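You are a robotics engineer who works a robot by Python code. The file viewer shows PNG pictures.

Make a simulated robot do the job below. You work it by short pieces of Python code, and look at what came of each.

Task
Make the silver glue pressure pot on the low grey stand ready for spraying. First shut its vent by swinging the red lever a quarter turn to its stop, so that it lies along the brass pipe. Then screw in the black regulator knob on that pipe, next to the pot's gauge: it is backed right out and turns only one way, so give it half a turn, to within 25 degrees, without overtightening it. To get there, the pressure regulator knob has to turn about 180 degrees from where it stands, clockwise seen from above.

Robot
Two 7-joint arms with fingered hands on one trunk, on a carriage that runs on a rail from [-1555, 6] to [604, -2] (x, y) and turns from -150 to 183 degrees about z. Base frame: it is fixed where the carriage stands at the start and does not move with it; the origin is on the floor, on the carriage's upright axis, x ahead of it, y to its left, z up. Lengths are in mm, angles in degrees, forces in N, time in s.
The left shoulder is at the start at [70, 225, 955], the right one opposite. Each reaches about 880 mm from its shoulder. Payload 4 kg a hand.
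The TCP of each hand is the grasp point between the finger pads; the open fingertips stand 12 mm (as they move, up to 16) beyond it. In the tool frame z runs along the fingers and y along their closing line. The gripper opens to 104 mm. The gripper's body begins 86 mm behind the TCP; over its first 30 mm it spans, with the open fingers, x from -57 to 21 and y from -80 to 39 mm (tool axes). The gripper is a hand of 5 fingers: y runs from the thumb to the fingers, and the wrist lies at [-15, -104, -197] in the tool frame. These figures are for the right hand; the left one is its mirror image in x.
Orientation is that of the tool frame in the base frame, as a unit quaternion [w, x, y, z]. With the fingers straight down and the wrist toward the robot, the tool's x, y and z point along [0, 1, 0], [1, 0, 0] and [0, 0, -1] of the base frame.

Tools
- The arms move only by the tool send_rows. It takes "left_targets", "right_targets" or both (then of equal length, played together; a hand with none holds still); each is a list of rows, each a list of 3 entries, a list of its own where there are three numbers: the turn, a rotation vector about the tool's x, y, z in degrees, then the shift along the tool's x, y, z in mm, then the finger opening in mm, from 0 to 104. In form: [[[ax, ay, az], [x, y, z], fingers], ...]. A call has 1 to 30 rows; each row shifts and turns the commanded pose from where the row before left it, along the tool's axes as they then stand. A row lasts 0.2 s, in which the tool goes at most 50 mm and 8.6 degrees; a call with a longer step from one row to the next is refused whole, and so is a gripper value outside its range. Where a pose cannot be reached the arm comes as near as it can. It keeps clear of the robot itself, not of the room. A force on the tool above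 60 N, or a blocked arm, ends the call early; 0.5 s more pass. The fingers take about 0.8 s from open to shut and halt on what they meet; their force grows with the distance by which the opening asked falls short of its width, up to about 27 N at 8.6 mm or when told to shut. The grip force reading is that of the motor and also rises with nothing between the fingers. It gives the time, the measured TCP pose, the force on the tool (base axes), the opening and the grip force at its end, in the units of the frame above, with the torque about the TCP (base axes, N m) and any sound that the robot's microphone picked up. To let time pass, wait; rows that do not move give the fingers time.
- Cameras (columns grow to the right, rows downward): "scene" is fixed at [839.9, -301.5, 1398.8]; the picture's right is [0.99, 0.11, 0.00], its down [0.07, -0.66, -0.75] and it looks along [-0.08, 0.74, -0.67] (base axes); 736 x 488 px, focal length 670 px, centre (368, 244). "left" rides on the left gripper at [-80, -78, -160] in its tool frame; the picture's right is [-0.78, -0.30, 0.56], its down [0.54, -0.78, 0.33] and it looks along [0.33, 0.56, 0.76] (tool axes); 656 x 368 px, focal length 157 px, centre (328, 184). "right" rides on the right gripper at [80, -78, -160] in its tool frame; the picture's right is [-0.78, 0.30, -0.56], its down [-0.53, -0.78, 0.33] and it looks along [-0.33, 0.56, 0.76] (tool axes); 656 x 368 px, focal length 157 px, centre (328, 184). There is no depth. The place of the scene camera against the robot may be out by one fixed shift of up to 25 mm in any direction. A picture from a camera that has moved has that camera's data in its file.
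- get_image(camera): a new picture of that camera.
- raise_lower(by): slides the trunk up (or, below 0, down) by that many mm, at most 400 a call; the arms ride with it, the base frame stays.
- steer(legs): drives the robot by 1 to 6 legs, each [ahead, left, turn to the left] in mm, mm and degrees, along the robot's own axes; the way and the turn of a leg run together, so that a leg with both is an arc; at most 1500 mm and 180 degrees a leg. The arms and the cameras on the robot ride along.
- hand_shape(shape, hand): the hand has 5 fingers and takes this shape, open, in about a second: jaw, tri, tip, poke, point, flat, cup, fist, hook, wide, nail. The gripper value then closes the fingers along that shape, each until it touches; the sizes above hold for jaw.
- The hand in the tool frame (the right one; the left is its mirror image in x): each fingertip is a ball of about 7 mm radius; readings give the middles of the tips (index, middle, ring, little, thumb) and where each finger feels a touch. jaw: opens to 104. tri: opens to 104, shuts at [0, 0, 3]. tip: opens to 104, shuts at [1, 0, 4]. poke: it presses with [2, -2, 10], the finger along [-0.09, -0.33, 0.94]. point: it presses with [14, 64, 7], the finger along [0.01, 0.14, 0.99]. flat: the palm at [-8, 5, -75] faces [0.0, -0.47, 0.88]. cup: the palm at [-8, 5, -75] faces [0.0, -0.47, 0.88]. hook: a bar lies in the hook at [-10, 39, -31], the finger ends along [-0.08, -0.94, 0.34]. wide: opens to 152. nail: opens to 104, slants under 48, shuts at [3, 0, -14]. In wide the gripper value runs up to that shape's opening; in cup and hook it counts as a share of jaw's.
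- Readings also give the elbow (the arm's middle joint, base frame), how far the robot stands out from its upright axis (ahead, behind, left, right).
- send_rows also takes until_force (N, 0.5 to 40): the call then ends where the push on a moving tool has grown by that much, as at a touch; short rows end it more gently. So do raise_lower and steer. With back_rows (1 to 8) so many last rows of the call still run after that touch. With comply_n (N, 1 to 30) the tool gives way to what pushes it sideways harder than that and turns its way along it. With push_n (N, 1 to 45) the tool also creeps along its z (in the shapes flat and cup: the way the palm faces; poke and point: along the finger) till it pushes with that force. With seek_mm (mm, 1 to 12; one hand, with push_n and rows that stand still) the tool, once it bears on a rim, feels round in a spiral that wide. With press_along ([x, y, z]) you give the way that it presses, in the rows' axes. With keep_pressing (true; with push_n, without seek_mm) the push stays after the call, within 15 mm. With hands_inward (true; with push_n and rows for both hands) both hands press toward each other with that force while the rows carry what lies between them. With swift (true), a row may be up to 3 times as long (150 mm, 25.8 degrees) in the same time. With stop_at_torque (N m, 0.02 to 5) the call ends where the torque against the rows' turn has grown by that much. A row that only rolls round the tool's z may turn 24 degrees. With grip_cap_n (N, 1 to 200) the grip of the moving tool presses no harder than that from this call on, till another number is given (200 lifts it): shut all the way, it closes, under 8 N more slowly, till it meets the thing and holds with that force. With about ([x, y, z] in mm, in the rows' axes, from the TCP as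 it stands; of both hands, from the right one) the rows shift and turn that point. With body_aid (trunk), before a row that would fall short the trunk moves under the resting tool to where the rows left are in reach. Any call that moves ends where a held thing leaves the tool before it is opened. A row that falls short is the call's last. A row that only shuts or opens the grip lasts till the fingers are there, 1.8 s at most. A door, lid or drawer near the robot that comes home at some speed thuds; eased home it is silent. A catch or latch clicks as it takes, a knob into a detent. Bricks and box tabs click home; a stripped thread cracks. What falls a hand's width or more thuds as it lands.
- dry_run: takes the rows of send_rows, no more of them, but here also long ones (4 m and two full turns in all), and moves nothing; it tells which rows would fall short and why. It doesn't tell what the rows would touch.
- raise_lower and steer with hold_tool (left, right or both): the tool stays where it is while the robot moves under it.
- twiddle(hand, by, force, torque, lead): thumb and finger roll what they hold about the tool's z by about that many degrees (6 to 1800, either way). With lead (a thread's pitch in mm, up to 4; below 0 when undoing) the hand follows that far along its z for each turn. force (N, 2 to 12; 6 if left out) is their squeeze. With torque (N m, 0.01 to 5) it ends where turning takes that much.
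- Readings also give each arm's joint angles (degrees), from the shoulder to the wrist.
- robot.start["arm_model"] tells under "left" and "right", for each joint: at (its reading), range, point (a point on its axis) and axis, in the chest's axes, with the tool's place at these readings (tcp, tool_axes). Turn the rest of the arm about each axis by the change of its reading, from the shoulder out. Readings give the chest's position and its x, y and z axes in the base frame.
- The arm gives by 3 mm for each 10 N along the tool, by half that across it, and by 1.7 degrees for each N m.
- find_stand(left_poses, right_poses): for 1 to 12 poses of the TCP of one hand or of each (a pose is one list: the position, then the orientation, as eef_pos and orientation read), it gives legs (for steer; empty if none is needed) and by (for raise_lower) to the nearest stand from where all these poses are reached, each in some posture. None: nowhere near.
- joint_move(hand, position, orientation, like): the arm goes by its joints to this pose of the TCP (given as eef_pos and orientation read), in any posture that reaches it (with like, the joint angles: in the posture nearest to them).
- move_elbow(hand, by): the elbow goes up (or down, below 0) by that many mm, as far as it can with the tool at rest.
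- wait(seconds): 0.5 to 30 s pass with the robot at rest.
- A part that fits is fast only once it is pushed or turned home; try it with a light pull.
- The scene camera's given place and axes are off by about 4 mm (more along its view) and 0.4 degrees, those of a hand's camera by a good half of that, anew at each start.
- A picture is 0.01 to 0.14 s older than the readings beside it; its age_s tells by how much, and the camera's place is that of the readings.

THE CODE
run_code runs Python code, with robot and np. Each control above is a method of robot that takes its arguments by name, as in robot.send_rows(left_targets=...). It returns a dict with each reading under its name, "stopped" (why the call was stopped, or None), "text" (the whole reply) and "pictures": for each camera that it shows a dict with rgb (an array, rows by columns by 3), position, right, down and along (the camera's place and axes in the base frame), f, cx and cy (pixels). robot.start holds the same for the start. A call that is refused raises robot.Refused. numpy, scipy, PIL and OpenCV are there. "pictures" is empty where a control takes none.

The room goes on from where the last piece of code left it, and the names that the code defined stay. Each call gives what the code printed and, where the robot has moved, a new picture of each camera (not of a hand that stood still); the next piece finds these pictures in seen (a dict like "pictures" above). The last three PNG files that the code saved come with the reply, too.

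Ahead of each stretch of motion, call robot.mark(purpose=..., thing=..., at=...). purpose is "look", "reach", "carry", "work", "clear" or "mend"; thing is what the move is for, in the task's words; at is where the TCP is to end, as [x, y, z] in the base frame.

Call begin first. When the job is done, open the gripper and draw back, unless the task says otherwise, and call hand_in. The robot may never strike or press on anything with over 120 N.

Request:
begin()

```text
The code runs in /workdir/runs/start0.
time: 0.0
left_eef_pos: [361.2, 487.5, 759.3]
left_orientation: [0.0, 0.708, 0.707, 0.0]
left_wrist_force: [0.2, 0.2, -0.2]
left_ft_torque: [0.02, -0.02, 0.01]
left_grip_width: 103.3
left_grip_force: 0.0
left_shape: jaw
left_fingertips: [[-6.3, 57.8, 2.7], [11.2, 59.1, 4.5], [28.3, 59.6, -0.3], [42.8, 57.2, -18.7], [-0.1, -59.3, 2.1]]
left_joint angles: [-29.0, 53.3, 55.9, 126.3, 70.2, -87.0, 4.3]
left_elbow: [-11.1, 507.2, 783.7]
right_eef_pos: [623.3, 30.5, 712.7]
right_orientation: [0.0, 0.707, 0.707, 0.0]
right_wrist_force: [-0.2, 0.1, -0.1]
right_ft_torque: [0.02, 0.0, -0.03]
right_grip_width: 103.5
right_grip_force: 0.1
right_shape: jaw
right_fingertips: [[5.9, 57.3, 2.9], [-11.5, 58.4, 4.1], [-27.8, 58.7, 0.4], [-43.3, 57.9, -19.9], [0.4, -58.7, 1.5]]
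right_joint angles: [85.0, 13.2, -90.9, 85.5, -130.7, 77.6, -102.8]
right_elbow: [403.1, -282.1, 926.0]
trunk travel left (down, up): [-450.0, 490.0]
robot x, y, heading: [1.8, 1.1, -0.0]
stands out: [825.0, 1776.0, 580.0, 344.0]
chest position: [0.0, 0.4, 954.7]
chest axes: [[1.0, 0.0, 0.0], [0.0, 1.0, 0.0], [0.0, 0.0, 1.0]]
at 0 s; pictures: scene, right, left
```

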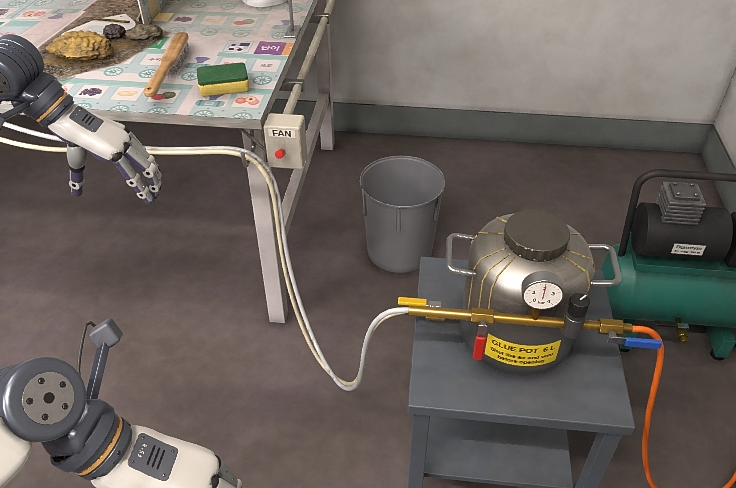

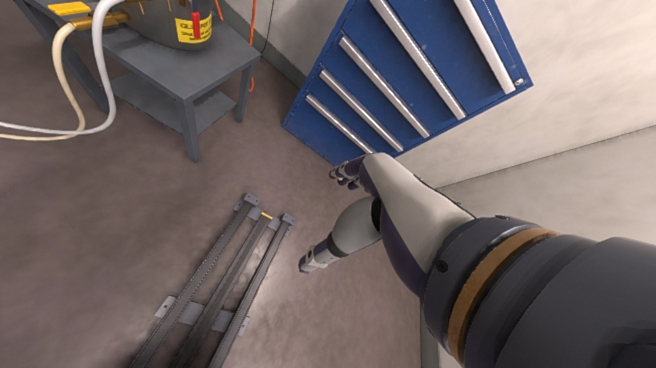

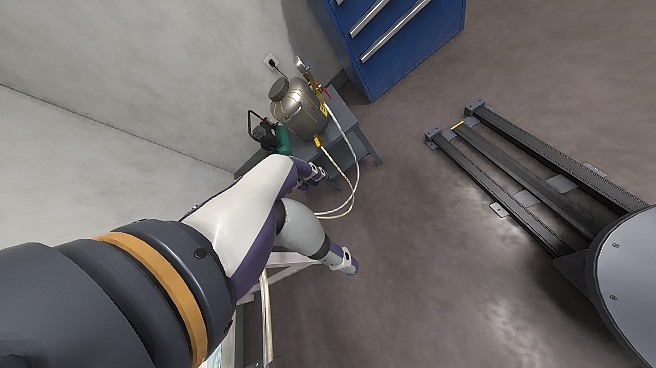

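```python
from PIL import Image
import json
st=robot.start
print(st.keys())
P=st['pictures']
for k,v in P.items():
    print(k,{a:(b if a!='rgb' else b.shape) for a,b in v.items()})
print(json.dumps(st['arm_model'],default=lambda o: np.array(o).tolist()))
def crop(rgb,box,s,name):
    im=Image.fromarray(rgb).crop(box)
    im=im.resize((im.width*s,im.height*s),Image.BICUBIC)
    im.save(name)
crop(P['scene']['rgb'],(390,200,690,400),4,'a.png')
crop(P['left']['rgb'],(240,40,400,200),6,'b.png')
crop(P['right']['rgb'],(20,0,280,130),5,'c.png')
```

```text
dict_keys(['stopped', 'text', 'time', 'left_eef_pos', 'left_orientation', 'left_wrist_force', 'left_ft_torque', 'left_grip_width', 'left_grip_force', 'left_shape', 'left_fingertips', 'left_joint angles', 'left_elbow', 'right_eef_pos', 'right_orientation', 'right_wrist_force', 'right_ft_torque', 'right_grip_width', 'right_grip_force', 'right_shape', 'right_fingertips', 'right_joint angles', 'right_elbow', 'trunk travel left (down, up)', 'robot x, y, heading', 'stands out', 'chest position', 'chest axes', 'pictures', 'arm_model'])
scene {'position': array([ 839.9, -301.5, 1398.8]), 'right': array([0.9944, 0.1054, 0.    ]), 'down': array([ 0.0703, -0.6632, -0.7451]), 'along': array([-0.0786,  0.741 , -0.6669]), 'f': 670.4, 'cx': 368.0, 'cy': 244.0, 'age_s': 0.123, 'rgb': (488, 736, 3)}
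right {'position': array([547. , 111.4, 872. ]), 'right': array([ 0.2954, -0.7763,  0.5567]), 'down': array([-0.7773, -0.5341, -0.3323]), 'along': array([ 0.5554, -0.3345, -0.7613]), 'f': 157.3, 'cx': 328.0, 'cy': 184.0, 'age_s': 0.039, 'rgb': (368, 656, 3)}
left {'position': array([282.5, 405.4, 919.6]), 'right': array([-0.2964, -0.7758, -0.5571]), 'down': array([-0.776 ,  0.5356, -0.333 ]), 'along': array([ 0.5568,  0.3335, -0.7607]), 'f': 157.3, 'cx': 328.0, 'cy': 184.0, 'age_s': 0.027, 'rgb': (368, 656, 3)}
{"left": {"at": [-29.0, 53.32, 55.89, 126.26, 70.16, -87.04, 4.29], "range": [[-66.0, 170.0], [-23.0, 147.0], [-147.0, 147.0], [2.0, 144.0], [-164.0, 164.0], [-115.0, 115.0], [-172.0, 172.0]], "point": [[70.0, 155.0, 0.0], [70.0, 225.0, 0.0], [40.5, 306.8, -53.3], [-12.2, 507.6, -171.5], [77.3, 518.6, -119.1], [257.1, 502.2, 2.4], [290.3, 502.2, -41.6]], "axis": [[0.0, -1.0, 0.0], [0.8746, 0.0, -0.4848], [0.2896, -0.802, 0.5225], [0.5062, -0.3349, -0.7947], [-0.8263, 0.0754, -0.5581], [-0.0605, -0.9971, -0.0452], [-0.6019, 0.0003, 0.7986]], "slides": [false, false, false, false, false, false, false], "tcp": [361.6, 487.2, -194.9], "tool_axes": [[0.0007, 1.0, 0.0002], [1.0, -0.0007, 0.0001], [0.0001, 0.0002, -1.0]]}, "right": {"at": [85.02, 13.21, -90.85, 85.51, -130.65, 77.62, -102.78], "range": [[-66.0, 170.0], [-23.0, 147.0], [-147.0, 147.0], [2.0, 144.0], [-164.0, 164.0], [-115.0, 115.0], [-172.0, 172.0]], "point": [[70.0, -155.0, 0.0], [70.0, -225.0, 0.0], [168.9, -248.3, -8.6], [404.3, -283.2, -29.4], [454.1, -191.8, -35.3], [519.8, 15.5, -44.2], [552.9, 15.5, -88.1]], "axis": [[0.0, -1.0, 0.0], [-0.0868, 0.0, -0.9962], [0.9699, -0.2285, -0.0845], [0.0901, 0.0145, 0.9958], [0.3015, 0.9526, -0.0411], [-0.7789, 0.2212, -0.5869], [0.6018, 0.0001, -0.7986]], "slides":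 [false, false, false, false, false, false, false], "tcp": [624.2, 30.5, -241.4], "tool_axes": [[0.0, 1.0, 0.0001], [1.0, 0.0, 0.0], [0.0, 0.0001, -1.0]]}}
at 0 s; pictures: a.png, b.png, c.png
```

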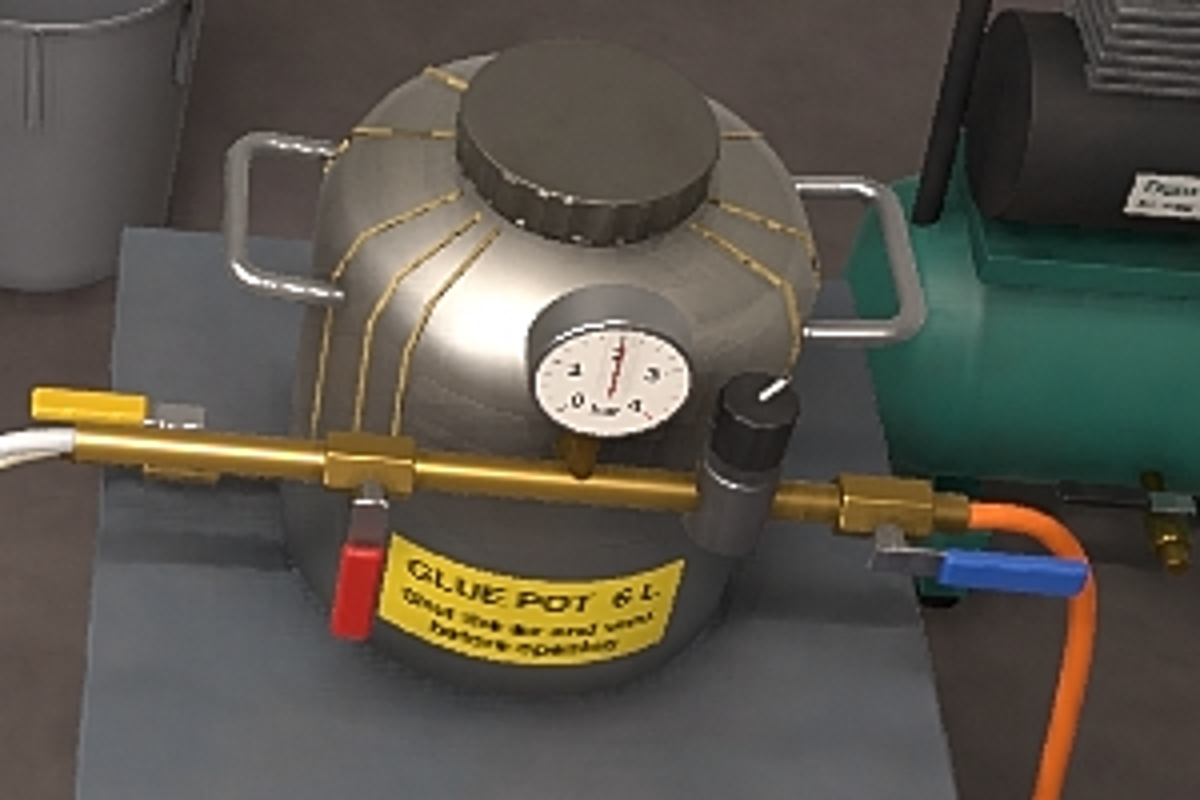

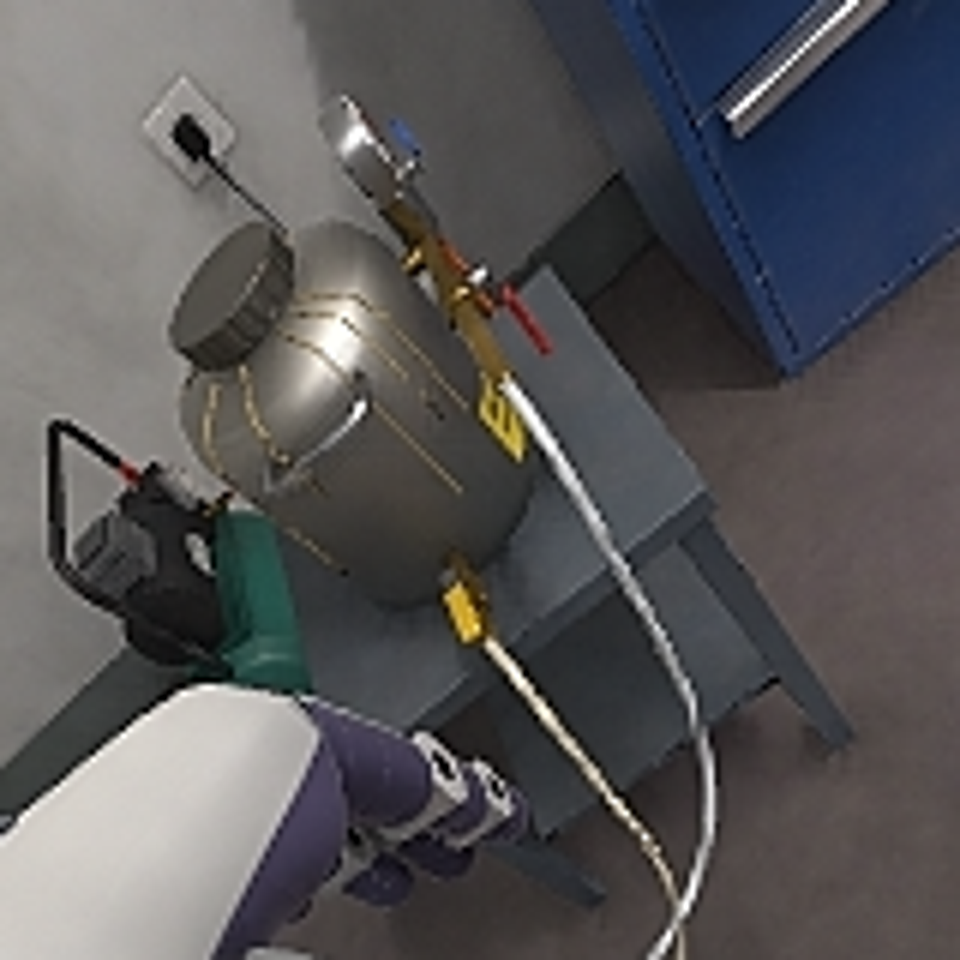

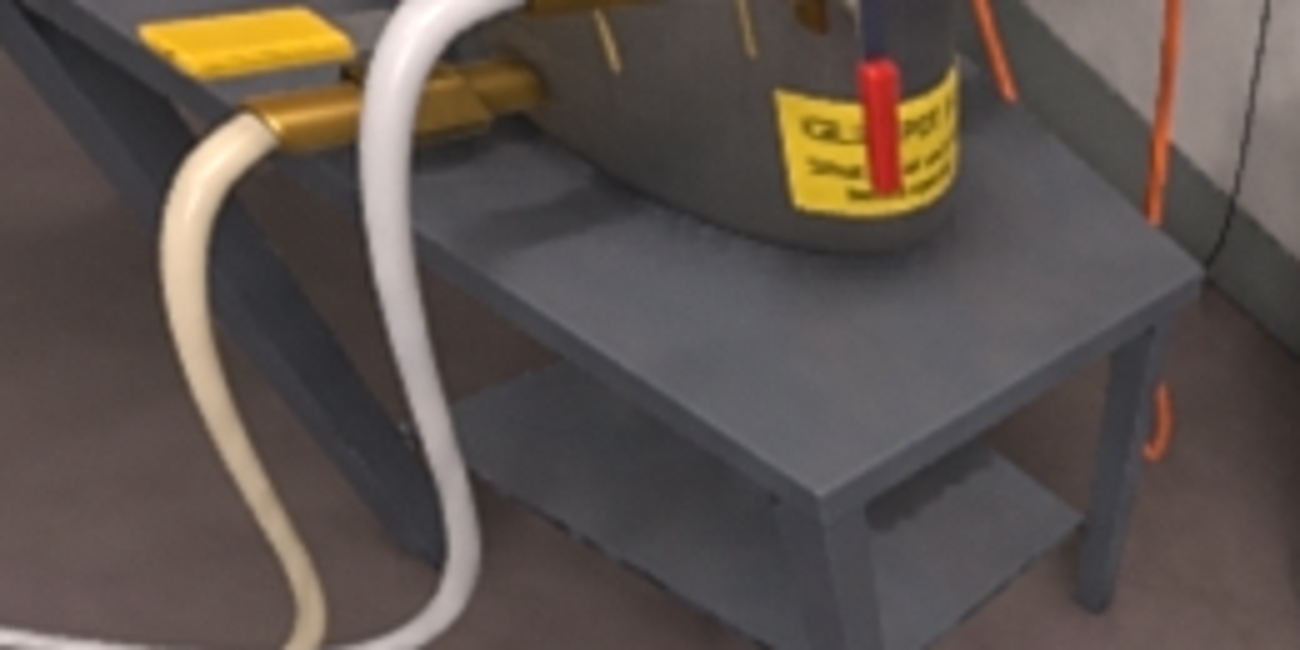

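```python
from scipy.spatial.transform import Rotation as Rot
def ray(c,u,v):
    d=np.array(c['along'])+np.array(c['right'])*(u-c['cx'])/c['f']+np.array(c['down'])*(v-c['cy'])/c['f']
    return np.array(c['position'],float),d/np.linalg.norm(d)
def proj(c,p):
    d=np.array(p,float)-c['position']
    z=d@c['along']
    return np.array([c['cx']+c['f']*(d@c['right'])/z,c['cy']+c['f']*(d@c['down'])/z])
def tri(*obs):
    A=np.zeros((3,3));b=np.zeros(3)
    rs=[ray(*o) for o in obs]
    for o,d in rs:
        M=np.eye(3)-np.outer(d,d);A+=M;b+=M@o
    p=np.linalg.solve(A,b)
    return p.round(1),[round(float(np.linalg.norm(np.cross(p-o,d))),1) for o,d in rs]
def onz(c,u,v,z):
    o,d=ray(c,u,v);return o+d*(z-o[2])/d[2]
S,L,R=P['scene'],P['left'],P['right']
s=lambda x,y:(S,390+x/4,200+y/4)
l=lambda x,y:(L,240+x/6,40+y/6)
r=lambda x,y:(R,20+x/5,y/5)
print('red tip',tri(s(352,635),l(547,351),r(887,192)))
print('red top',tri(s(363,547),l(505,288),r(877,63)))
print('pipe left end',tri(s(75,443),l(505,380)))
print('cap top',tri(s(588,122),l(222,290)))
print('gauge',tri(s(612,370),l(358,140)))
print('blue tip', tri(s(1085,578),l(398,125)))
print('stand front-left',tri((S,409,406),l(712,495),r(820,497)))
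print('stand front-right',tri((S,634,428),l(545,263),r(1203,270)))
print('yellow',tri(s(35,402),l(470,640),r(170,50)))
print('valve',tri(s(370,462),l(462,297)))
```

```text
red tip (array([948.3, 422.6, 513.6]), [4.4, 1.8, 2.7])
red top (array([946. , 421. , 570.5]), [3.8, 1.4, 2.6])
pipe left end (array([828.8, 447.2, 589.4]), [3.5, 3.5])
cap top (array([1031.9,  577.3,  666.9]), [1.4, 1.4])
gauge (array([1031.7,  440.7,  663.7]), [5.3, 5.3])
blue tip (array([1224.4,  419.8,  586.5]), [3.0, 3.0])
stand front-left (array([839.8, 387.3, 409.8]), [2.7, 2.7, 5.1])
stand front-right (array([1220.7,  384.3,  415. ]), [6.3, 3.4, 3.5])
yellow (array([807.1, 578.9, 472.7]), [3.8, 1.9, 3.3])
valve (array([947.4, 447.3, 587.1]), [0.2, 0.2])
at 0 s; pictures: none, as the robot has not moved
```

```python
def ony(c,u,v,y):
    o,d=ray(c,u,v);return (o+d*(y-o[1])/d[1]).round(1)
print('knob top',ony(*s(760,397),447),'knob base',ony(*s(745,458),447),'reg bottom',ony(*s(725,530),447))
print('gauge',ony(*s(612,380),432),ony(*s(535,380),432),ony(*s(692,380),432))
print('table foot',onz(S,278,321,0),'far foot',onz(S,327,149,0))
f=onz(S,278,321,0)
print('table corner',ony(S,262,120,f[1]-20),ony(S,250,120,f[1]-40),'fan box',ony(S,285,140,f[1]-40))
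print('hose at table',ony(S,245,153,f[1]-40))
print('cabinet foot',onz(R,283,125,0),onz(L,372,102,0),onz(R,335,165,0),onz(L,463,30,0))
print('rail end',onz(R,250,195,0),onz(R,293,218,0))
print('hose low',tri((S,345,388),(L,345,212)))
crop(S['rgb'],(455,295,515,370),14,'a.png')
crop(S['rgb'],(555,280,675,360),10,'b.png')
crop(L['rgb'],(290,50,345,110),16,'c.png')
```

```text
knob top [1091.2  447.   641.3] knob base [1092.6  447.   606.4] reg bottom [1093.4  447.   563.1]
gauge [1030.2  432.   659.7] [1001.7  432.   656.5] [1059.6  432.   662.9]
table foot [4.60639382e+02 9.08057086e+02 2.27373675e-13] far foot [ 467.6514027  1763.21219988    0.        ]
table corner [490.4 888.1 655.7] [470.9 868.1 666.6] fan box [540.6 868.1 622.7]
hose at table [450.  868.1 583.6]
cabinet foot [1382.32138211  207.71517811    0.        ] [1369.79131525  203.99562103    0.        ] [1376.48360887 -269.92863693    0.        ] [1352.54392006 -457.65544626    0.        ]
rail end [838.51754809 122.16446803   0.        ] [ 840.09277014 -141.19352315    0.        ]
hose low (array([681.4, 752.2, -26.7]), [25.5, 25.5])
at 0 s; pictures: a.png, b.png, c.png
```

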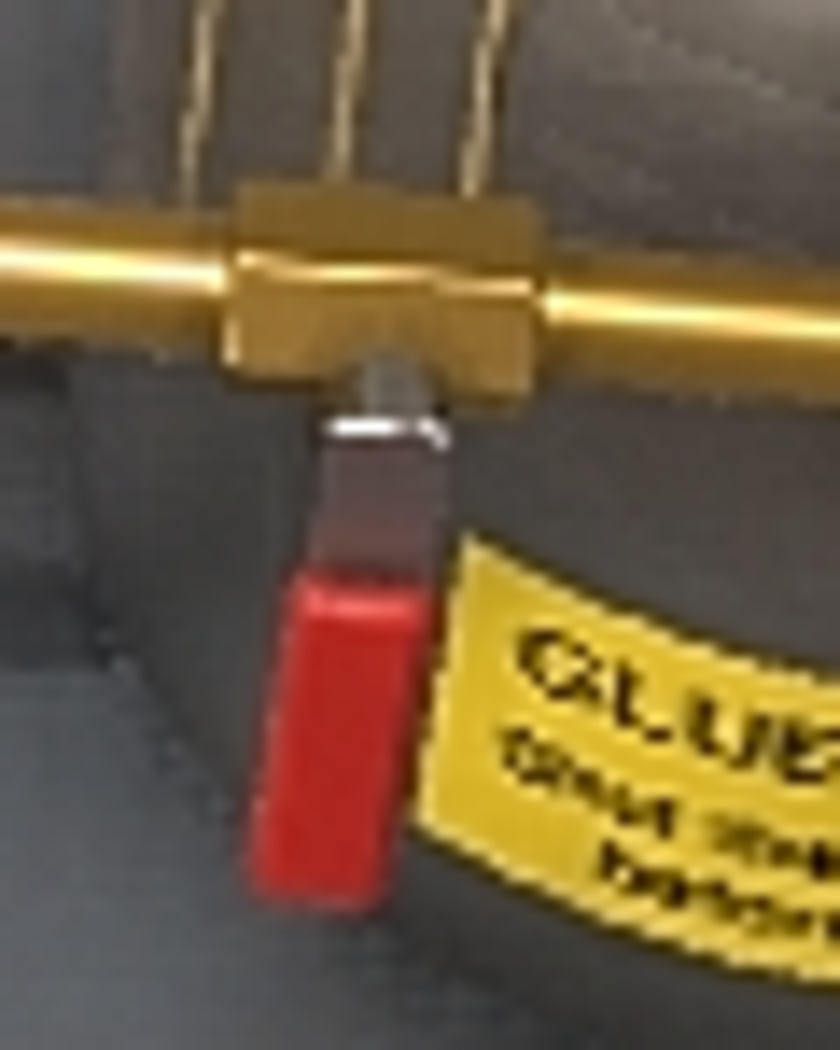

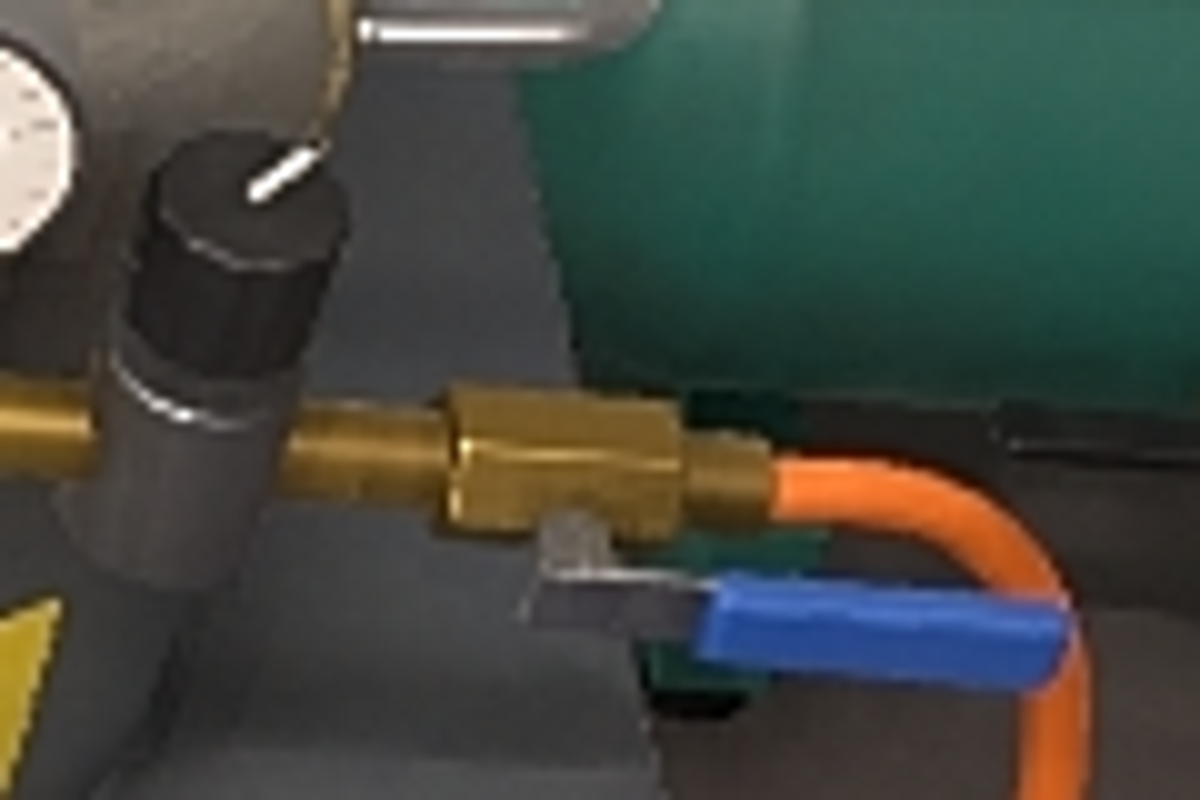

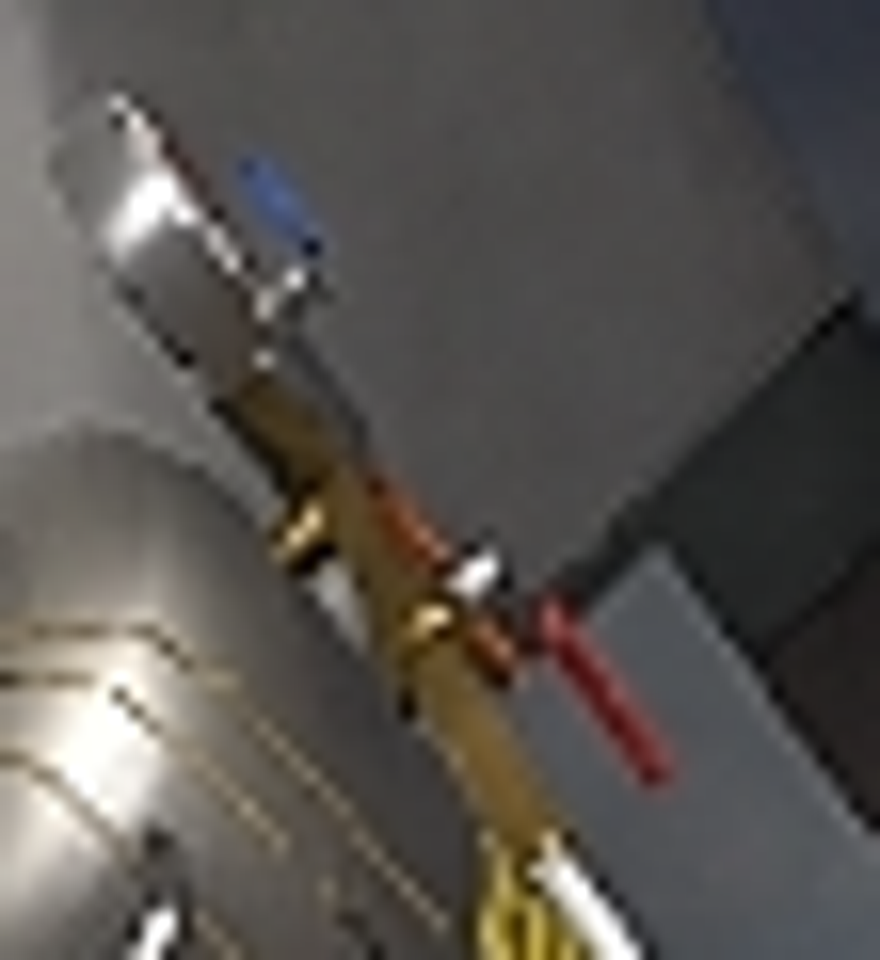

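```python
from scipy.optimize import least_squares
AM=st['arm_model']['right']
at=np.array(AM['at']);rng=np.array(AM['range']);pts=np.array(AM['point']);axs=np.array(AM['axis']);axs=axs/np.linalg.norm(axs,axis=1)[:,None]
def fk(q):
    Rm=np.eye(3);t=np.zeros(3);J=[]
    for i in range(7):
        J.append(Rm@pts[i]+t)
        Ri=Rot.from_rotvec(axs[i]*np.radians(q[i]-at[i])).as_matrix()
        t=Rm@(pts[i]-Ri@pts[i])+t;Rm=Rm@Ri
    return Rm@np.array(AM['tcp'])+t,Rm@np.array(AM['tool_axes']).T,J
def Rz(a):return Rot.from_euler('z',a,degrees=True).as_matrix()
def Ry(a):return Rot.from_euler('y',a,degrees=True).as_matrix()
def Rx(a):return Rot.from_euler('x',a,degrees=True).as_matrix()
def ik(p,Rm,stand,q0,w=0.02):
    x,h,z=stand
    pc=Rz(-h)@(np.array(p)-[x,0,z]);Rc=Rz(-h)@Rm
    def f(q):
        a,b,_=fk(q)
        return np.r_[a-pc,Rot.from_matrix(b@Rc.T).as_rotvec()*300,w*(q-q0)]
    o=least_squares(f,np.clip(q0,rng[:,0]+3.1,rng[:,1]-3.1),bounds=(rng[:,0]+3,rng[:,1]-3))
    J=fk(o.x)[2]
    return o.x,np.linalg.norm(o.fun[:6]),Rz(h)@J[3]+[x,0,z]
def quat(Rm):
    q=Rot.from_matrix(Rm).as_quat();return [float(q[3]),*map(float,q[:3])]
def mat(q):return Rot.from_quat([q[1],q[2],q[3],q[0]]).as_matrix()
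RA=np.array([[0,0,1],[1,0,0],[0,1,0]],float).T
RK=np.array([[-1,0,0],[0,1,0],[0,0,-1]],float).T
piv=np.array([947,421,588.])
def lev(a,rad=52):return piv+Ry(a)@[0,0,-rad],Ry(a)@RA
knob=np.array([1091,447,630.])
poses=[[*map(float,lev(a)[0]),*quat(lev(a)[1])] for a in (0,45,90)]+[[*map(float,knob),*quat(RK)],[*map(float,knob+[0,0,70]),*quat(RK)]]
print(robot.find_stand(right_poses=poses)['text'])
np.set_printoptions(precision=1,suppress=True,linewidth=160)
for stand in [(600,35,955),(600,45,955),(600,45,850),(600,60,900),(550,45,850)]:
    print(stand)
    q=at.copy()
    x,h,z=stand
    p0=Rz(h)@fk(at)[0]+[x,0,z];R0=Rz(h)@fk(at)[1]
    def go(q,pa,Ra,pb,Rb,n=8):
        rv=Rot.from_matrix(Rb@Ra.T).as_rotvec()
        for t in np.linspace(0,1,n+1)[1:]:
            q,e,el=ik(pa+(pb-pa)*t,Rot.from_rotvec(rv*t).as_matrix()@Ra,stand,q)
        return q,e,el
    qa,e,el=go(q,p0,R0,*lev(0));print(' A',qa,round(e,1),el)
    qb,e,el=go(qa,*lev(0),*lev(90));print(' +90',qb,round(e,1),el)
    qc,e,el=go(qa,*lev(0),*lev(-90));print(' -90',qc,round(e,1),el)
    qk,e,el=go(qb,*lev(90),knob,RK);print(' K',qk,round(e,1),el)
```

```text
legs: [[528.9, -2.1, 0.0], [0.0, 0.0, 60.0]]
by: 0.0
(600, 35, 955)
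 A [  83.   -20.  -144.    87.2 -161.    87.2   50.6] 130.0 [968.2 138.6 900.4]
 +90 [  22.2    8.3  -59.    98.  -161.    49.3    6.9] 9.3 [917.8 -91.6 645.2]
 -90 [ 108.4  -20.  -144.   106.3 -161.    96.8  -13.5] 327.2 [ 962.8  134.8 1039.2]
 K [  89.2    6.7 -113.6   65.8  -90.    30.5 -169. ] 22.2 [1076.8   33.3  942.2]
(600, 45, 955)
 A [  77.8  -16.4 -144.    85.5 -161.    97.9   53.7] 117.8 [953.4 186.9 870.8]
 +90 [   7.9    7.9  -38.9  105.  -161.    53.    -6.8] 18.3 [876.5 -90.2 621.8]
 -90 [ 103.3  -20.  -144.   108.  -161.   111.3  -14.8] 305.0 [ 938.2  200.2 1011.9]
 K [  89.9   21.3 -113.3   73.3  -90.4   30.9 -169. ] 2.8 [1112.4   44.1  946.5]
(600, 45, 850)
 A [  91.2  -15.4 -144.   100.5 -161.   102.4   58. ] 74.4 [966.2 192.2 840.5]
 +90 [  50.5   25.8  -78.4  117.7 -161.    59.8   47.4] 1.9 [1074.2  -28.4  652.9]
 -90 [ 116.1  -20.  -144.   116.6 -161.   112.    -9.8] 257.4 [924.  185.9 974.1]
 K [  95.4   25.  -102.8   78.1  -90.    44.1 -169. ] 4.5 [1120.6   24.6  875.6]
(600, 60, 900)
 A [  81.1   -2.3 -144.   100.1 -161.   112.    61.1] 92.2 [974.  249.  831.6]
 +90 [   1.3   16.3  -24.9  122.7 -161.    62.9    0.7] 25.0 [918.3 -73.6 571.8]
 -90 [ 107.3   -8.3 -144.   115.3 -161.   112.   -19.3] 291.2 [939.7 259.3 984.2]
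 K [  60.9   45.6  -60.2   92.1 -116.5   62.  -169. ] 0.0 [1141.5   26.5  787.1]
(550, 45, 850)
 A [  92.9  -11.  -144.    99.4 -161.    97.8   56.9] 90.9 [939.5 179.  850.7]
 +90 [  48.5   30.3  -72.6  115.1 -155.2   54.6   39.1] 0.0 [1031.5  -56.   653.4]
 -90 [ 114.7  -20.  -144.   113.3 -161.   112.   -11.1] 276.7 [876.  187.9 967.1]
 K [  96.8   26.3 -106.    76.1  -90.    41.3 -169. ] 29.1 [1073.4   16.6  881.8]
at 0 s; pictures: scene
```

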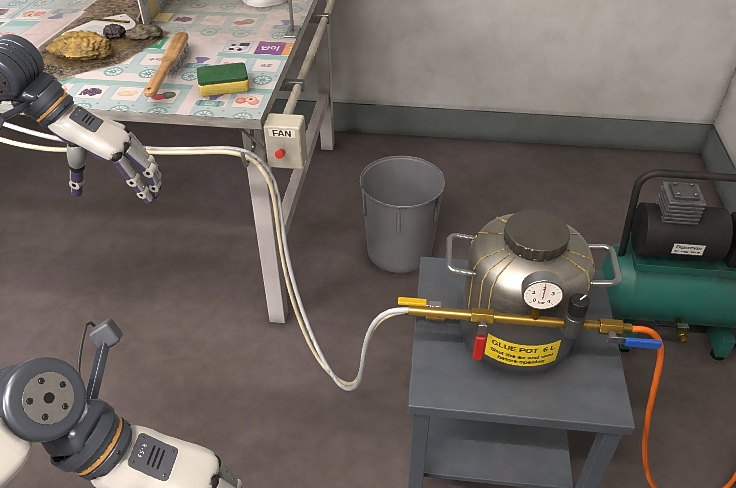

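```python
def margin(q):return np.minimum(q-rng[:,0],rng[:,1]-q).min()
mid=rng.mean(1);half=(rng[:,1]-rng[:,0])/2
def ik2(p,Rm,stand,q0):
    x,h,z=stand
    pc=Rz(-h)@(np.array(p)-[x,0,z]);Rc=Rz(-h)@Rm
    def f(q):
        a,b,_=fk(q)
        return np.r_[a-pc,Rot.from_matrix(b@Rc.T).as_rotvec()*300,1.0*((q-mid)/half)**3]
    o=least_squares(f,np.clip(q0,rng[:,0]+1.1,rng[:,1]-1.1),bounds=(rng[:,0]+1,rng[:,1]-1),max_nfev=40)
    J=fk(o.x)[2]
    return o.x,np.linalg.norm(o.fun[:6]),Rz(h)@J[3]+[x,0,z]
RB=Ry(180)@RA
RP=Ry(90)@RB
opts={'K':(knob,RK),'K-20':(knob,Rz(-20)@RK),
 'B0':(lev(0)[0],RB),'B45':(lev(45)[0],Ry(45)@RB),'B90':(lev(90)[0],Ry(90)@RB),
 'A0':lev(0),'A90':lev(90),
 'P0':(lev(0)[0],Rx(-25)@RP),'P90':(lev(90)[0],Rx(-25)@RP)}
import time
t0=time.time()
for stand in [(600,45,955),(600,45,800),(600,65,900),(600,65,780)]:
    print(stand)
    for k,(p,Rm) in opts.items():
        out=[]
        for q0 in ([50,30,-60,90,-100,60,-100],[50,30,-60,90,60,-60,60]):
            q,e,el=ik2(p,Rm,stand,np.array(q0,float));out.append(f"{q.round(0)} e{e:.0f} m{margin(q):.0f}")
        print(' ',k,*out)
print(time.time()-t0)
```

```text
(600, 45, 955)
  K [  87.   22. -109.   72.  -92.   34. -171.] e0 m1 [ 64.  22. -69.  72.  63. -56.   1.] e0 m45
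  K-20 [  85.   22. -104.   78. -119.   44. -133.] e0 m39 [ 65.  21. -73.  78.  47. -60.  32.] e0 m44
  B0 [ 31.  22. -62.  65. -28.  47. -30.] e0 m45 [ 38.  24. -76.  65. -10.  45. -40.] e0 m47
  B45 [  45.   -5.  -84.    3. -163.  -94. -171.] e133 m1 [ 27.  14. -65.  55.   4.  63. -21.] e0 m37
  B90 [  18.    8.  -54.   57. -163.  -64. -171.] e33 m1 [ 16.   9. -56.  62.  20.  61.  -1.] e0 m32
  A0 [  11.    8.  -58.   75.  -90.  -48. -159.] e0 m13 [ -5. -11. -23.  75.  39.  23.  41.] e0 m12
  A90 [   7.    6.  -38.  105. -163.   54.   -7.] e13 m1 [ -3.  -8. -27. 106.  11. -57. 156.] e0 m15
  P0 [  17.   18.  -52.   73. -163.  -31. -171.] e10 m1 [ 16.  18. -53.  74.  21.  30.   4.] e0 m41
  P90 [  14.   19.  -51.   87. -163.  -20. -171.] e31 m1 [  9.  16. -48.  89.  20.  18.  -3.] e0 m39
(600, 45, 800)
  K [  96.   26.  -95.   78.  -90.   52. -171.] e2 m1 [ 79.  23. -68.  77.  73. -68.   5.] e0 m46
  K-20 [  94.   25.  -92.   82. -108.   60. -141.] e0 m31 [ 77.  21. -66.  82.  56. -75.  30.] e0 m40
  B0 [ 31.  29. -50.  93. -53.  38.   6.] e0 m51 [ 49.  36. -77.  93. -14.  28. -22.] e0 m51
  B45 [  53.   33.  -78.   87. -163.  -39. -171.] e122 m1 [ 27.  26. -57.  91.  -0.  37. -10.] e0 m49
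  B90 [  15.   16.  -46.   95. -163.  -33. -171.] e35 m1 [ 11.  12. -44.  96.  15.  32.   1.] e0 m35
  A0 [ -13.  -22.  -16.  103. -163.    3. -131.] e26 m1 [ -1.  -2. -37. 104. -68. -32. 152.] e0 m20
  A90 [  53.   25.  -74.  122. -156.   66.   46.] e0 m8 [ 10. -12. -30. 122.   8. -84. 167.] e0 m5
  P0 [  15.   21.  -42.  103. -163.   -3. -171.] e2 m1 [ 13.  20. -41. 103.  -5.   3.  29.] e0 m41
  P90 [  15.   18.  -42.  113. -163.    9. -171.] e20 m1 [ 17.  20. -49. 114. -33. -12.  58.] e0 m30
(600, 65, 900)
  K [  86.   57.  -97.   97. -106.   45. -159.] e0 m13 [ 59.  54. -59.  97.  65. -60.  14.] e0 m47
  K-20 [  84.   56.  -94.  101. -124.   56. -128.] e0 m40 [ 60.  53. -63. 101.  50. -67.  42.] e0 m43
  B0 [ 12.  47. -45.  93. -16.  34. -35.] e0 m51 [ 25.  53. -64.  93.   9.  34. -53.] e0 m51
  B45 [  29.   48.  -60.   80. -163.  -53. -171.] e168 m1 [  9.  37. -46.  86.  13.  51. -29.] e0 m58
  B90 [  -2.   23.  -28.   88. -163.  -52. -171.] e50 m1 [ -6.  17. -26.  90.  13.  50.  -1.] e0 m40
  A0 [ -16.   -3.  -14.  100. -107.  -26. -169.] e0 m3 [-16.  -6. -12. 105. -90. -22. 171.] e24 m1
  A90 [  -9.    4.  -11.  126. -163.   65.  -14.] e20 m1 [-11.  -7.  -9. 127.   9. -67. 159.] e0 m13
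  P0 [  -7.   29.  -23.   98. -163.  -22. -171.] e20 m1 [-11.  18. -14.  99. -11.  20.  27.] e0 m41
  P90 [  -8.   28.  -22.  110. -163.  -11. -171.] e39 m1 [-14.  13. -15. 112. -30.  10.  40.] e0 m32
(600, 65, 780)
  K [  94.   58.  -88.   98.  -97.   60. -163.] e0 m9 [ 70.  53. -54.  98.  71. -75.  13.] e0 m40
  K-20 [  97.   56.  -92.  102. -111.   66. -134.] e0 m38 [ 72.  52. -58. 102.  59. -81.  39.] e0 m34
  B0 [ 16.  57. -40. 111. -24.  23. -14.] e0 m33 [ 20.  59. -46. 111. -13.  22. -23.] e0 m33
  B45 [  27.   59.  -47.  108. -163.  -30. -171.] e132 m1 [  2.  38. -28. 108.  -1.  32. -12.] e0 m36
  B90 [  -5.   25.  -20.  112. -163.  -29. -171.] e45 m1 [-12.   3.  -9. 113. -24.  30.  31.] e0 m26
  A0 [ -19.  -22.    1.  119. -163.    6. -127.] e32 m1 [-13.   2. -20. 120. -67. -36. 149.] e0 m23
  A90 [  44.   47.  -62.  138. -159.   74.   55.] e0 m5 [  4.  -9. -11. 138.   5. -93. 166.] e0 m6
  P0 [  -8.   28.  -15.  119. -163.   -0. -171.] e8 m1 [ -9.  27. -15. 120. -48.  -1.  71.] e0 m24
  P90 [  -6.   25.  -16.  129. -163.   13. -171.] e26 m1 [  1.  37. -32. 130. -48. -22.  75.] e0 m14
6.67420506477356
at 0 s; pictures: none, as the robot has not moved
```

```python
cur=dict(st)
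def pose(res=None):
    res=res or cur
    return np.array(res['right_eef_pos'],float),mat(res['right_orientation'])
def rows_from(p0,R0,way):
    rows=[];p,Rm=np.array(p0,float),R0
    for pn,Rn,g in way:
        rows.append([[float(v) for v in Rot.from_matrix(Rm.T@Rn).as_rotvec(degrees=True)],[float(v) for v in Rm.T@(pn-p)],float(g)])
        p,Rm=np.array(pn,float),Rn
    return rows
def line(pa,Ra,pb,Rb,ga,gb,n=None,smm=40,sdeg=8):
    rv=Rot.from_matrix(Rb@Ra.T).as_rotvec()
    if n is None:n=int(np.ceil(max(np.linalg.norm(pb-pa)/smm,np.degrees(np.linalg.norm(rv))/sdeg,1)))
    return [(pa+(pb-pa)*t,Rot.from_rotvec(rv*t).as_matrix()@Ra,ga+(gb-ga)*t) for t in np.linspace(0,1,n+1)[1:]]
H=48;X=592
def levB(a,rad=52,back=0):return piv+Ry(a)@[0,-back,-rad],Ry(a)@RB
pp,Rp=levB(0,back=110)
p_rel=Rz(-H)@(pp-[X,0,0]);R_rel=Rz(-H)@Rp
print(p_rel)
p0,R0=pose()
way=line(p0,R0,p_rel,R_rel,103,55)
q=at.copy()
for w in way:
    q,e,el=ik2(w[0],w[1],(0,0,955),q);print(q.round(0),round(e),el)
rows=rows_from(p0,R0,way)
print(robot.dry_run(right_targets=rows)['text'])
for a in (0,30,60,90):
    q,e,el=ik2(*levB(a),(X,H,955),q);print(a,q.round(0),round(e),el)
for a in (60,30,0,-30,-60,-90):
    q,e,el=ik2(*levB(a),(X,H,955),q);print(a,q.round(0),round(e),el)
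```

```text
[468.7 -55.7 536. ]
[  95.   14. -107.   92. -130.   68.  -94.] 0 [ 404.2 -286.5  977.9]
[  94.   15. -109.   97. -139.   67.  -93.] 0 [ 402.6 -296.7  971.5]
[  92.   17. -111.  101. -148.   67.  -92.] 0 [ 400.5 -306.8  962.1]
[  93.   18. -116.  105. -157.   67.  -90.] 0 [ 399.3 -311.7  963.3]
[ 106.    8. -136.  108. -163.   62.  -69.] 0 [ 399.4 -260.1 1034.4]
[ 112.   -3. -146.  110. -163.   63.  -59.] 22 [ 390.4 -198.1 1067.3]
[ 111.   -5. -146.  111. -163.   67.  -63.] 48 [ 390.4 -182.6 1062.4]
[ 111.   -8. -146.  112. -163.   72.  -66.] 74 [ 389.6 -166.9 1057.6]
[ 110.  -11. -146.  113. -163.   76.  -70.] 100 [ 387.6 -151.1 1053.5]
[ 110.  -13. -146.  114. -163.   79.  -73.] 126 [ 384.4 -135.4 1050.6]
[ 110.  -16. -146.  116. -163.   83.  -77.] 151 [ 379.8 -119.5 1049.4]
[ 110.  -19. -146.  118. -163.   85.  -80.] 176 [ 373.4 -102.9 1050.1]
[ 111.  -22. -146.  121. -163.   87.  -83.] 201 [ 365.8  -87.2 1052.6]
[ 111.  -22. -146.  122. -163.   87.  -89.] 225 [ 365.7  -87.2 1053. ]
[ 111.  -22. -146.  122. -163.   85.  -95.] 250 [ 365.8  -87.2 1052.6]
[ 111.  -22. -146.  123. -163.   83. -102.] 274 [ 366.2  -87.2 1051.3]
[ 111.  -22. -146.  123. -163.   80. -111.] 298 [ 367.   -87.2 1048.9]
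[ 110.  -22. -146.  123. -163.   75. -121.] 319 [ 367.8  -87.2 1046.1]
[ 110.  -22. -145.  123. -163.   70. -132.] 337 [ 368.4  -86.9 1043.8]
right hand would fall short: row 6, 7, 8, 9, 10, 11, 12, 13, 14, 15, 16, 17, 18, 19 (row 6: joint 5 at its end (1 is at the shoulder); short by 11.0 mm and 6.0 degrees; another posture of the arm reaches the last pose; with body_aid the robot looks for a place from which the rows are in reach)
right fingertips at the last pose, as now bent (base frame): [[433.0, -10.0, 531.0], [433.0, -9.0, 548.0], [430.0, -12.0, 565.0], [417.0, -26.0, 580.0], [510.0, -98.0, 537.0]]
0 [  85.   17. -125.   68. -163.  -33. -171.] 247 [1088.    87.7  912.5]
30 [  51.   -1.  -93.    3. -163.  -92. -171.] 172 [961.8 113.6 738.8]
60 [  40.   -5.  -71.    3. -163.  -98. -171.] 97 [917.8  97.3 699.7]
90 [  16.   10.  -51.   60. -163.  -64. -171.] 33 [912.5 -50.  635.1]
60 [  40.   -5.  -71.    3. -163.  -98. -171.] 97 [917.8  97.3 699.7]
30 [  51.   -1.  -93.    3. -163.  -92. -171.] 172 [961.8 113.6 738.8]
0 [  63.   -4. -121.    3. -163.  -79. -171.] 236 [972.9 148.9 790.9]
-30 [  69.  -12. -146.    3. -163.  -63. -171.] 274 [948.1 181.3 822.7]
-60 [  73.  -12. -146.    3. -163.  -62. -171.] 346 [954.3 187.4 844.4]
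-90 [  78.  -12. -146.    3. -163.  -63. -171.] 454 [957.5 195.2 872.7]
at 0 s; pictures: scene
```

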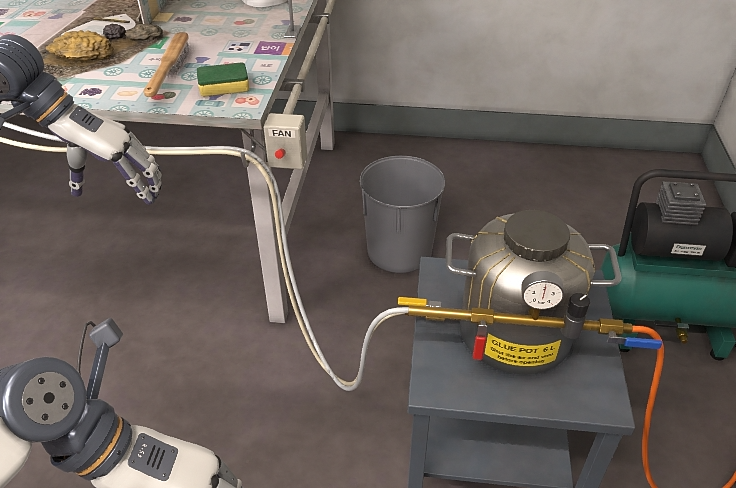

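```python
qpre,e,el=ik2(pp,Rp,(X,H,955),np.array([31,22,-62,65,-28,47,-30.]));print(qpre,e,el)
for t in np.linspace(0,1,9):
    a,b,J=fk(at+(qpre-at)*t);print(round(t,2),a+[0,0,955],b[:,2].round(2),J[3]+[0,0,955])
q=qpre
for a in (0,30,60,90):
    q,e,el=ik2(*levB(a),(X,H,955),q);print(a,q.round(0),round(e),el)
q=qpre
for a in (0,-30,-60,-90):
    q,e,el=ik2(*levB(a),(X,H,955),q);print(a,q.round(0),round(e),el)
```

```text
[ 16.2  39.4 -54.1  83.8 -25.6  47.  -34. ] 0.002797592804525965 [1015.6 -169.8  696.1]
0.0 [624.2  30.5 713.6] [ 0.  0. -1.] [ 404.3 -283.2  925.6]
0.12 [569.2  45.9 654.9] [-0.3  0.3 -0.9] [ 392.7 -302.3  878.4]
0.25 [518.2  61.3 621.9] [-0.5  0.6 -0.7] [ 373.6 -321.3  834.3]
0.38 [480.3  71.6 608.1] [-0.5  0.8 -0.4] [ 347.6 -340.1  794.7]
0.5 [459.3  72.4 603.9] [-0.3  0.9 -0.1] [ 315.8 -358.6  760.8]
0.62 [453.7  60.6 599.9] [-0.1  1.   0.1] [ 279.5 -376.8  733.5]
0.75 [458.3  34.8 589. ] [0.2 0.9 0.2] [ 239.9 -394.5  713.4]
0.88 [465.7  -4.6 567.6] [0.5 0.8 0.2] [ 198.7 -411.8  700.9]
1.0 [468.7 -55.7 536. ] [ 0.7  0.7 -0. ] [ 157.2 -428.4  696.1]
0 [ 29.  25. -59.  67. -27.  47. -31.] 0 [1010.2  -64.8  684.4]
30 [ 27.  20. -61.  59.  -6.  59. -26.] 0 [983.6 -48.9 668.6]
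60 [ 23.  16. -61.  58.  12.  64. -15.] 0 [953.4 -45.5 652.6]
90 [ 18.  13. -60.  64.  29.  63.  -5.] 0 [925.6 -56.2 638.9]
0 [ 29.  25. -59.  67. -27.  47. -31.] 0 [1010.2  -64.8  684.4]
-30 [ 33.  32. -63.  79. -52.  32. -27.] 0 [1041.3  -80.   709.4]
-60 [  40.   37.  -72.   91. -104.   21.    7.] 0 [1072.   -83.2  742.8]
-90 [  29.   32.  -57.  101. -152.   40.   17.] 0 [1030.9  -93.3  699.2]
at 0 s; pictures: none, as the robot has not moved
```

```python
def show(res,keys=('stopped','time','right_eef_pos','right_orientation','right_wrist_force','right_ft_torque','right_grip_width','right_grip_force','right_fingertips','right_joint angles','robot x, y, heading','chest position')):
    global cur
    cur=res
    print(res['text'])
robot.mark(purpose='reach',thing='red vent lever',at=[float(v) for v in levB(0)[0]])
res=robot.hand_shape(shape='tip',hand='right');print(res['right_fingertips'],res['right_grip_width'])
res=robot.joint_move(hand='right',position=[float(v) for v in p_rel],orientation=quat(R_rel),like=[float(v) for v in qpre]);show(res)
```

```text
[[0.2, 58.5, 3.1], [-8.5, -3.1, -43.6], [-24.6, -8.3, -49.2], [-36.9, -10.3, -56.3], [0.4, -58.7, 1.5]] 103.4
time: 3.8
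left_eef_pos: [361.1, 487.5, 759.4]
left_orientation: [0.0, 0.708, 0.707, 0.0]
left_wrist_force: [0.6, -0.4, 0.5]
left_ft_torque: [0.04, 0.01, 0.05]
left_grip_width: 103.3
left_grip_force: 0.0
left_shape: jaw
left_fingertips: [[-6.3, 57.8, 2.7], [11.2, 59.1, 4.5], [28.3, 59.6, -0.3], [42.8, 57.2, -18.7], [-0.1, -59.3, 2.1]]
left_joint angles: [-29.0, 53.3, 55.9, 126.3, 70.2, -87.1, 4.3]
left_elbow: [-12.6, 508.0, 784.2]
right_eef_pos: [468.5, -56.0, 536.3]
right_orientation: [0.659, -0.252, 0.662, 0.252]
right_wrist_force: [-0.6, 0.8, 0.2]
right_ft_torque: [0.0, 0.0, 0.02]
right_grip_width: 103.8
right_grip_force: 0.1
right_shape: tip
right_fingertips: [[0.1, 58.1, 1.5], [-9.2, -4.7, -46.9], [-25.6, -7.6, -55.2], [-35.8, -7.4, -61.7], [-0.9, -60.7, 2.0]]
right_joint angles: [15.1, 38.9, -52.3, 84.0, -27.4, 47.3, -32.6]
right_elbow: [153.5, -427.1, 693.7]
trunk travel left (down, up): [-450.0, 490.0]
robot x, y, heading: [1.8, 1.1, -0.0]
stands out: [825.0, 1776.0, 580.0, 507.0]
chest position: [-0.1, 0.4, 954.3]
chest axes: [[1.0, 0.0, 0.0001], [0.0, 1.0, 0.0], [-0.0001, 0.0, 1.0]]
at 4 s; pictures: scene, right
```

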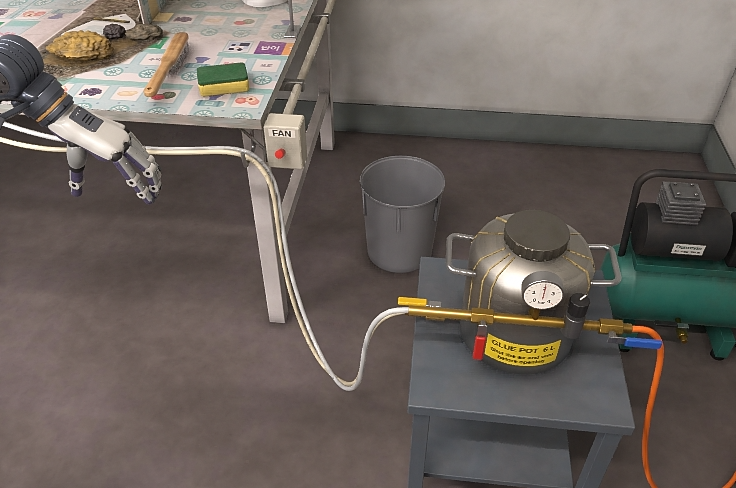

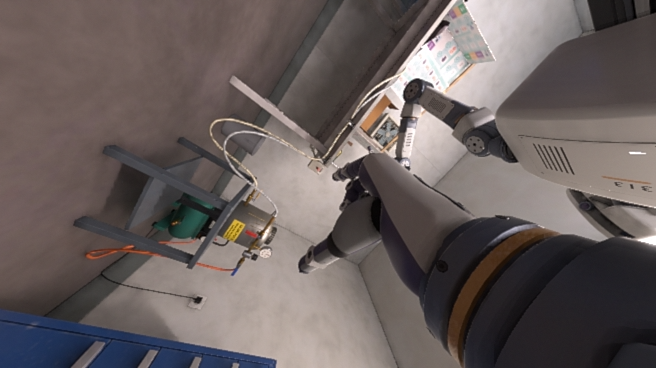

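```python
res=robot.steer(legs=[[590,-170,48]]);show(res)
```

```text
time: 7.3
left_eef_pos: [472.5, 592.7, 760.0]
left_orientation: [-0.001, 0.362, 0.932, 0.0]
left_wrist_force: [-0.9, -0.7, -0.5]
left_ft_torque: [0.02, -0.01, 0.0]
left_grip_width: 103.3
left_grip_force: 0.0
left_shape: jaw
left_fingertips: [[-6.3, 57.8, 2.7], [11.2, 59.1, 4.5], [28.3, 59.6, -0.3], [42.8, 57.2, -18.7], [-0.1, -59.3, 2.1]]
left_joint angles: [-29.0, 53.4, 55.9, 126.3, 70.2, -87.1, 4.3]
left_elbow: [206.0, 327.7, 784.3]
right_eef_pos: [945.2, 304.8, 537.7]
right_orientation: [0.502, -0.498, 0.502, 0.497]
right_wrist_force: [-0.3, -0.3, -0.7]
right_ft_torque: [-0.01, -0.01, -0.03]
right_grip_width: 103.8
right_grip_force: 0.0
right_shape: tip
right_fingertips: [[0.1, 58.1, 1.5], [-9.2, -4.7, -46.9], [-25.6, -7.6, -55.2], [-35.8, -7.4, -61.7], [-0.9, -60.7, 2.0]]
right_joint angles: [15.1, 38.9, -52.3, 83.9, -27.5, 47.3, -32.8]
right_elbow: [1003.3, -177.3, 694.8]
trunk travel left (down, up): [-450.0, 490.0]
robot x, y, heading: [588.9, 1.6, 47.7]
stands out: [521.0, 1681.0, 1835.0, 507.0]
chest position: [586.8, -3.3, 955.4]
chest axes: [[0.6749, 0.7379, 0.0003], [-0.7379, 0.6749, -0.0006], [-0.0006, 0.0002, 1.0]]
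cut short: leg 1
at 7 s; pictures: scene, right, left
```

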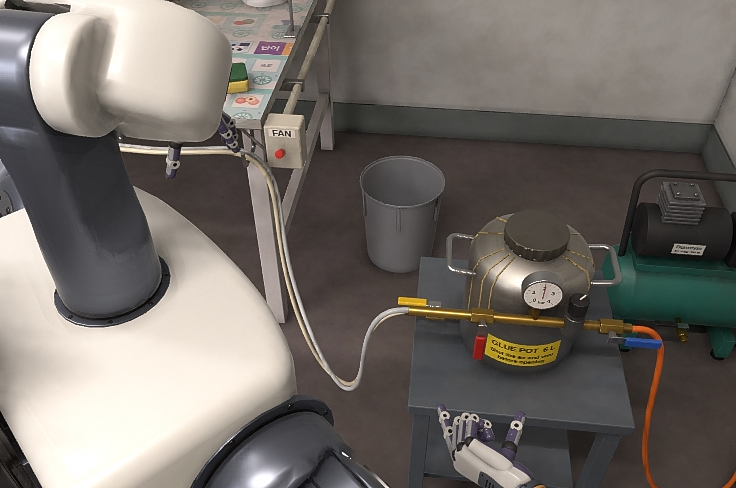

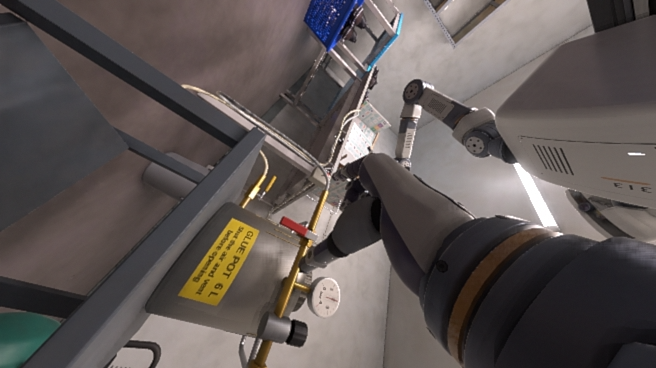

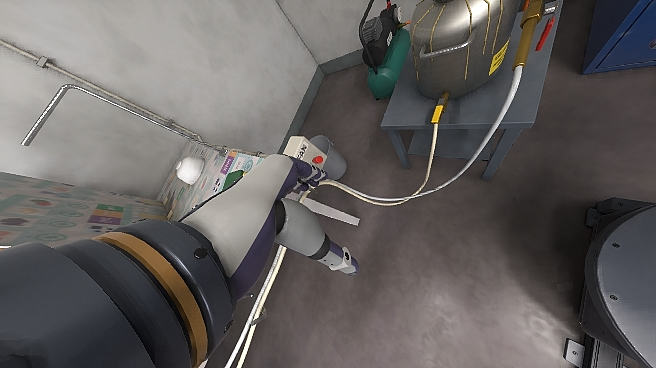

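```python
V1={k:dict(v) for k,v in seen.items()}
for k,v in V1.items():print(k,v['position'],v['along'])
crop(V1['right']['rgb'],(245,195,355,360),7,'a.png')
crop(V1['scene']['rgb'],(420,390,550,470),8,'b.png')
crop(V1['left']['rgb'],(490,0,580,80),10,'c.png')
p0,R0=pose()
for t in cur['right_fingertips']:
    w=p0+R0@np.array(t);print(w,proj(V1['scene'],w),proj(V1['right'],w))
```

```text
scene [ 839.9 -301.5 1398.8] [-0.1  0.7 -0.7]
right [1021.3  146.1  455.9] [-0.5  0.8  0.3]
left [478.5 479.6 919.7] [ 0.1  0.6 -0.8]
[887.1 306.8 537.5] [440.9 402.6] [338.4 177.9]
[949.5 257.9 547. ] [483.6 430.8] [358.7 213.4]
[952.3 249.6 563.4] [487.  429.7] [376.2 222.4]
[952.  243.1 573.6] [487.8 429.6] [388.7 226. ]
[1005.9  306.3  538.7] [520.  409.5] [308.3 267.6]
at 7 s; pictures: a.png, b.png, c.png
```

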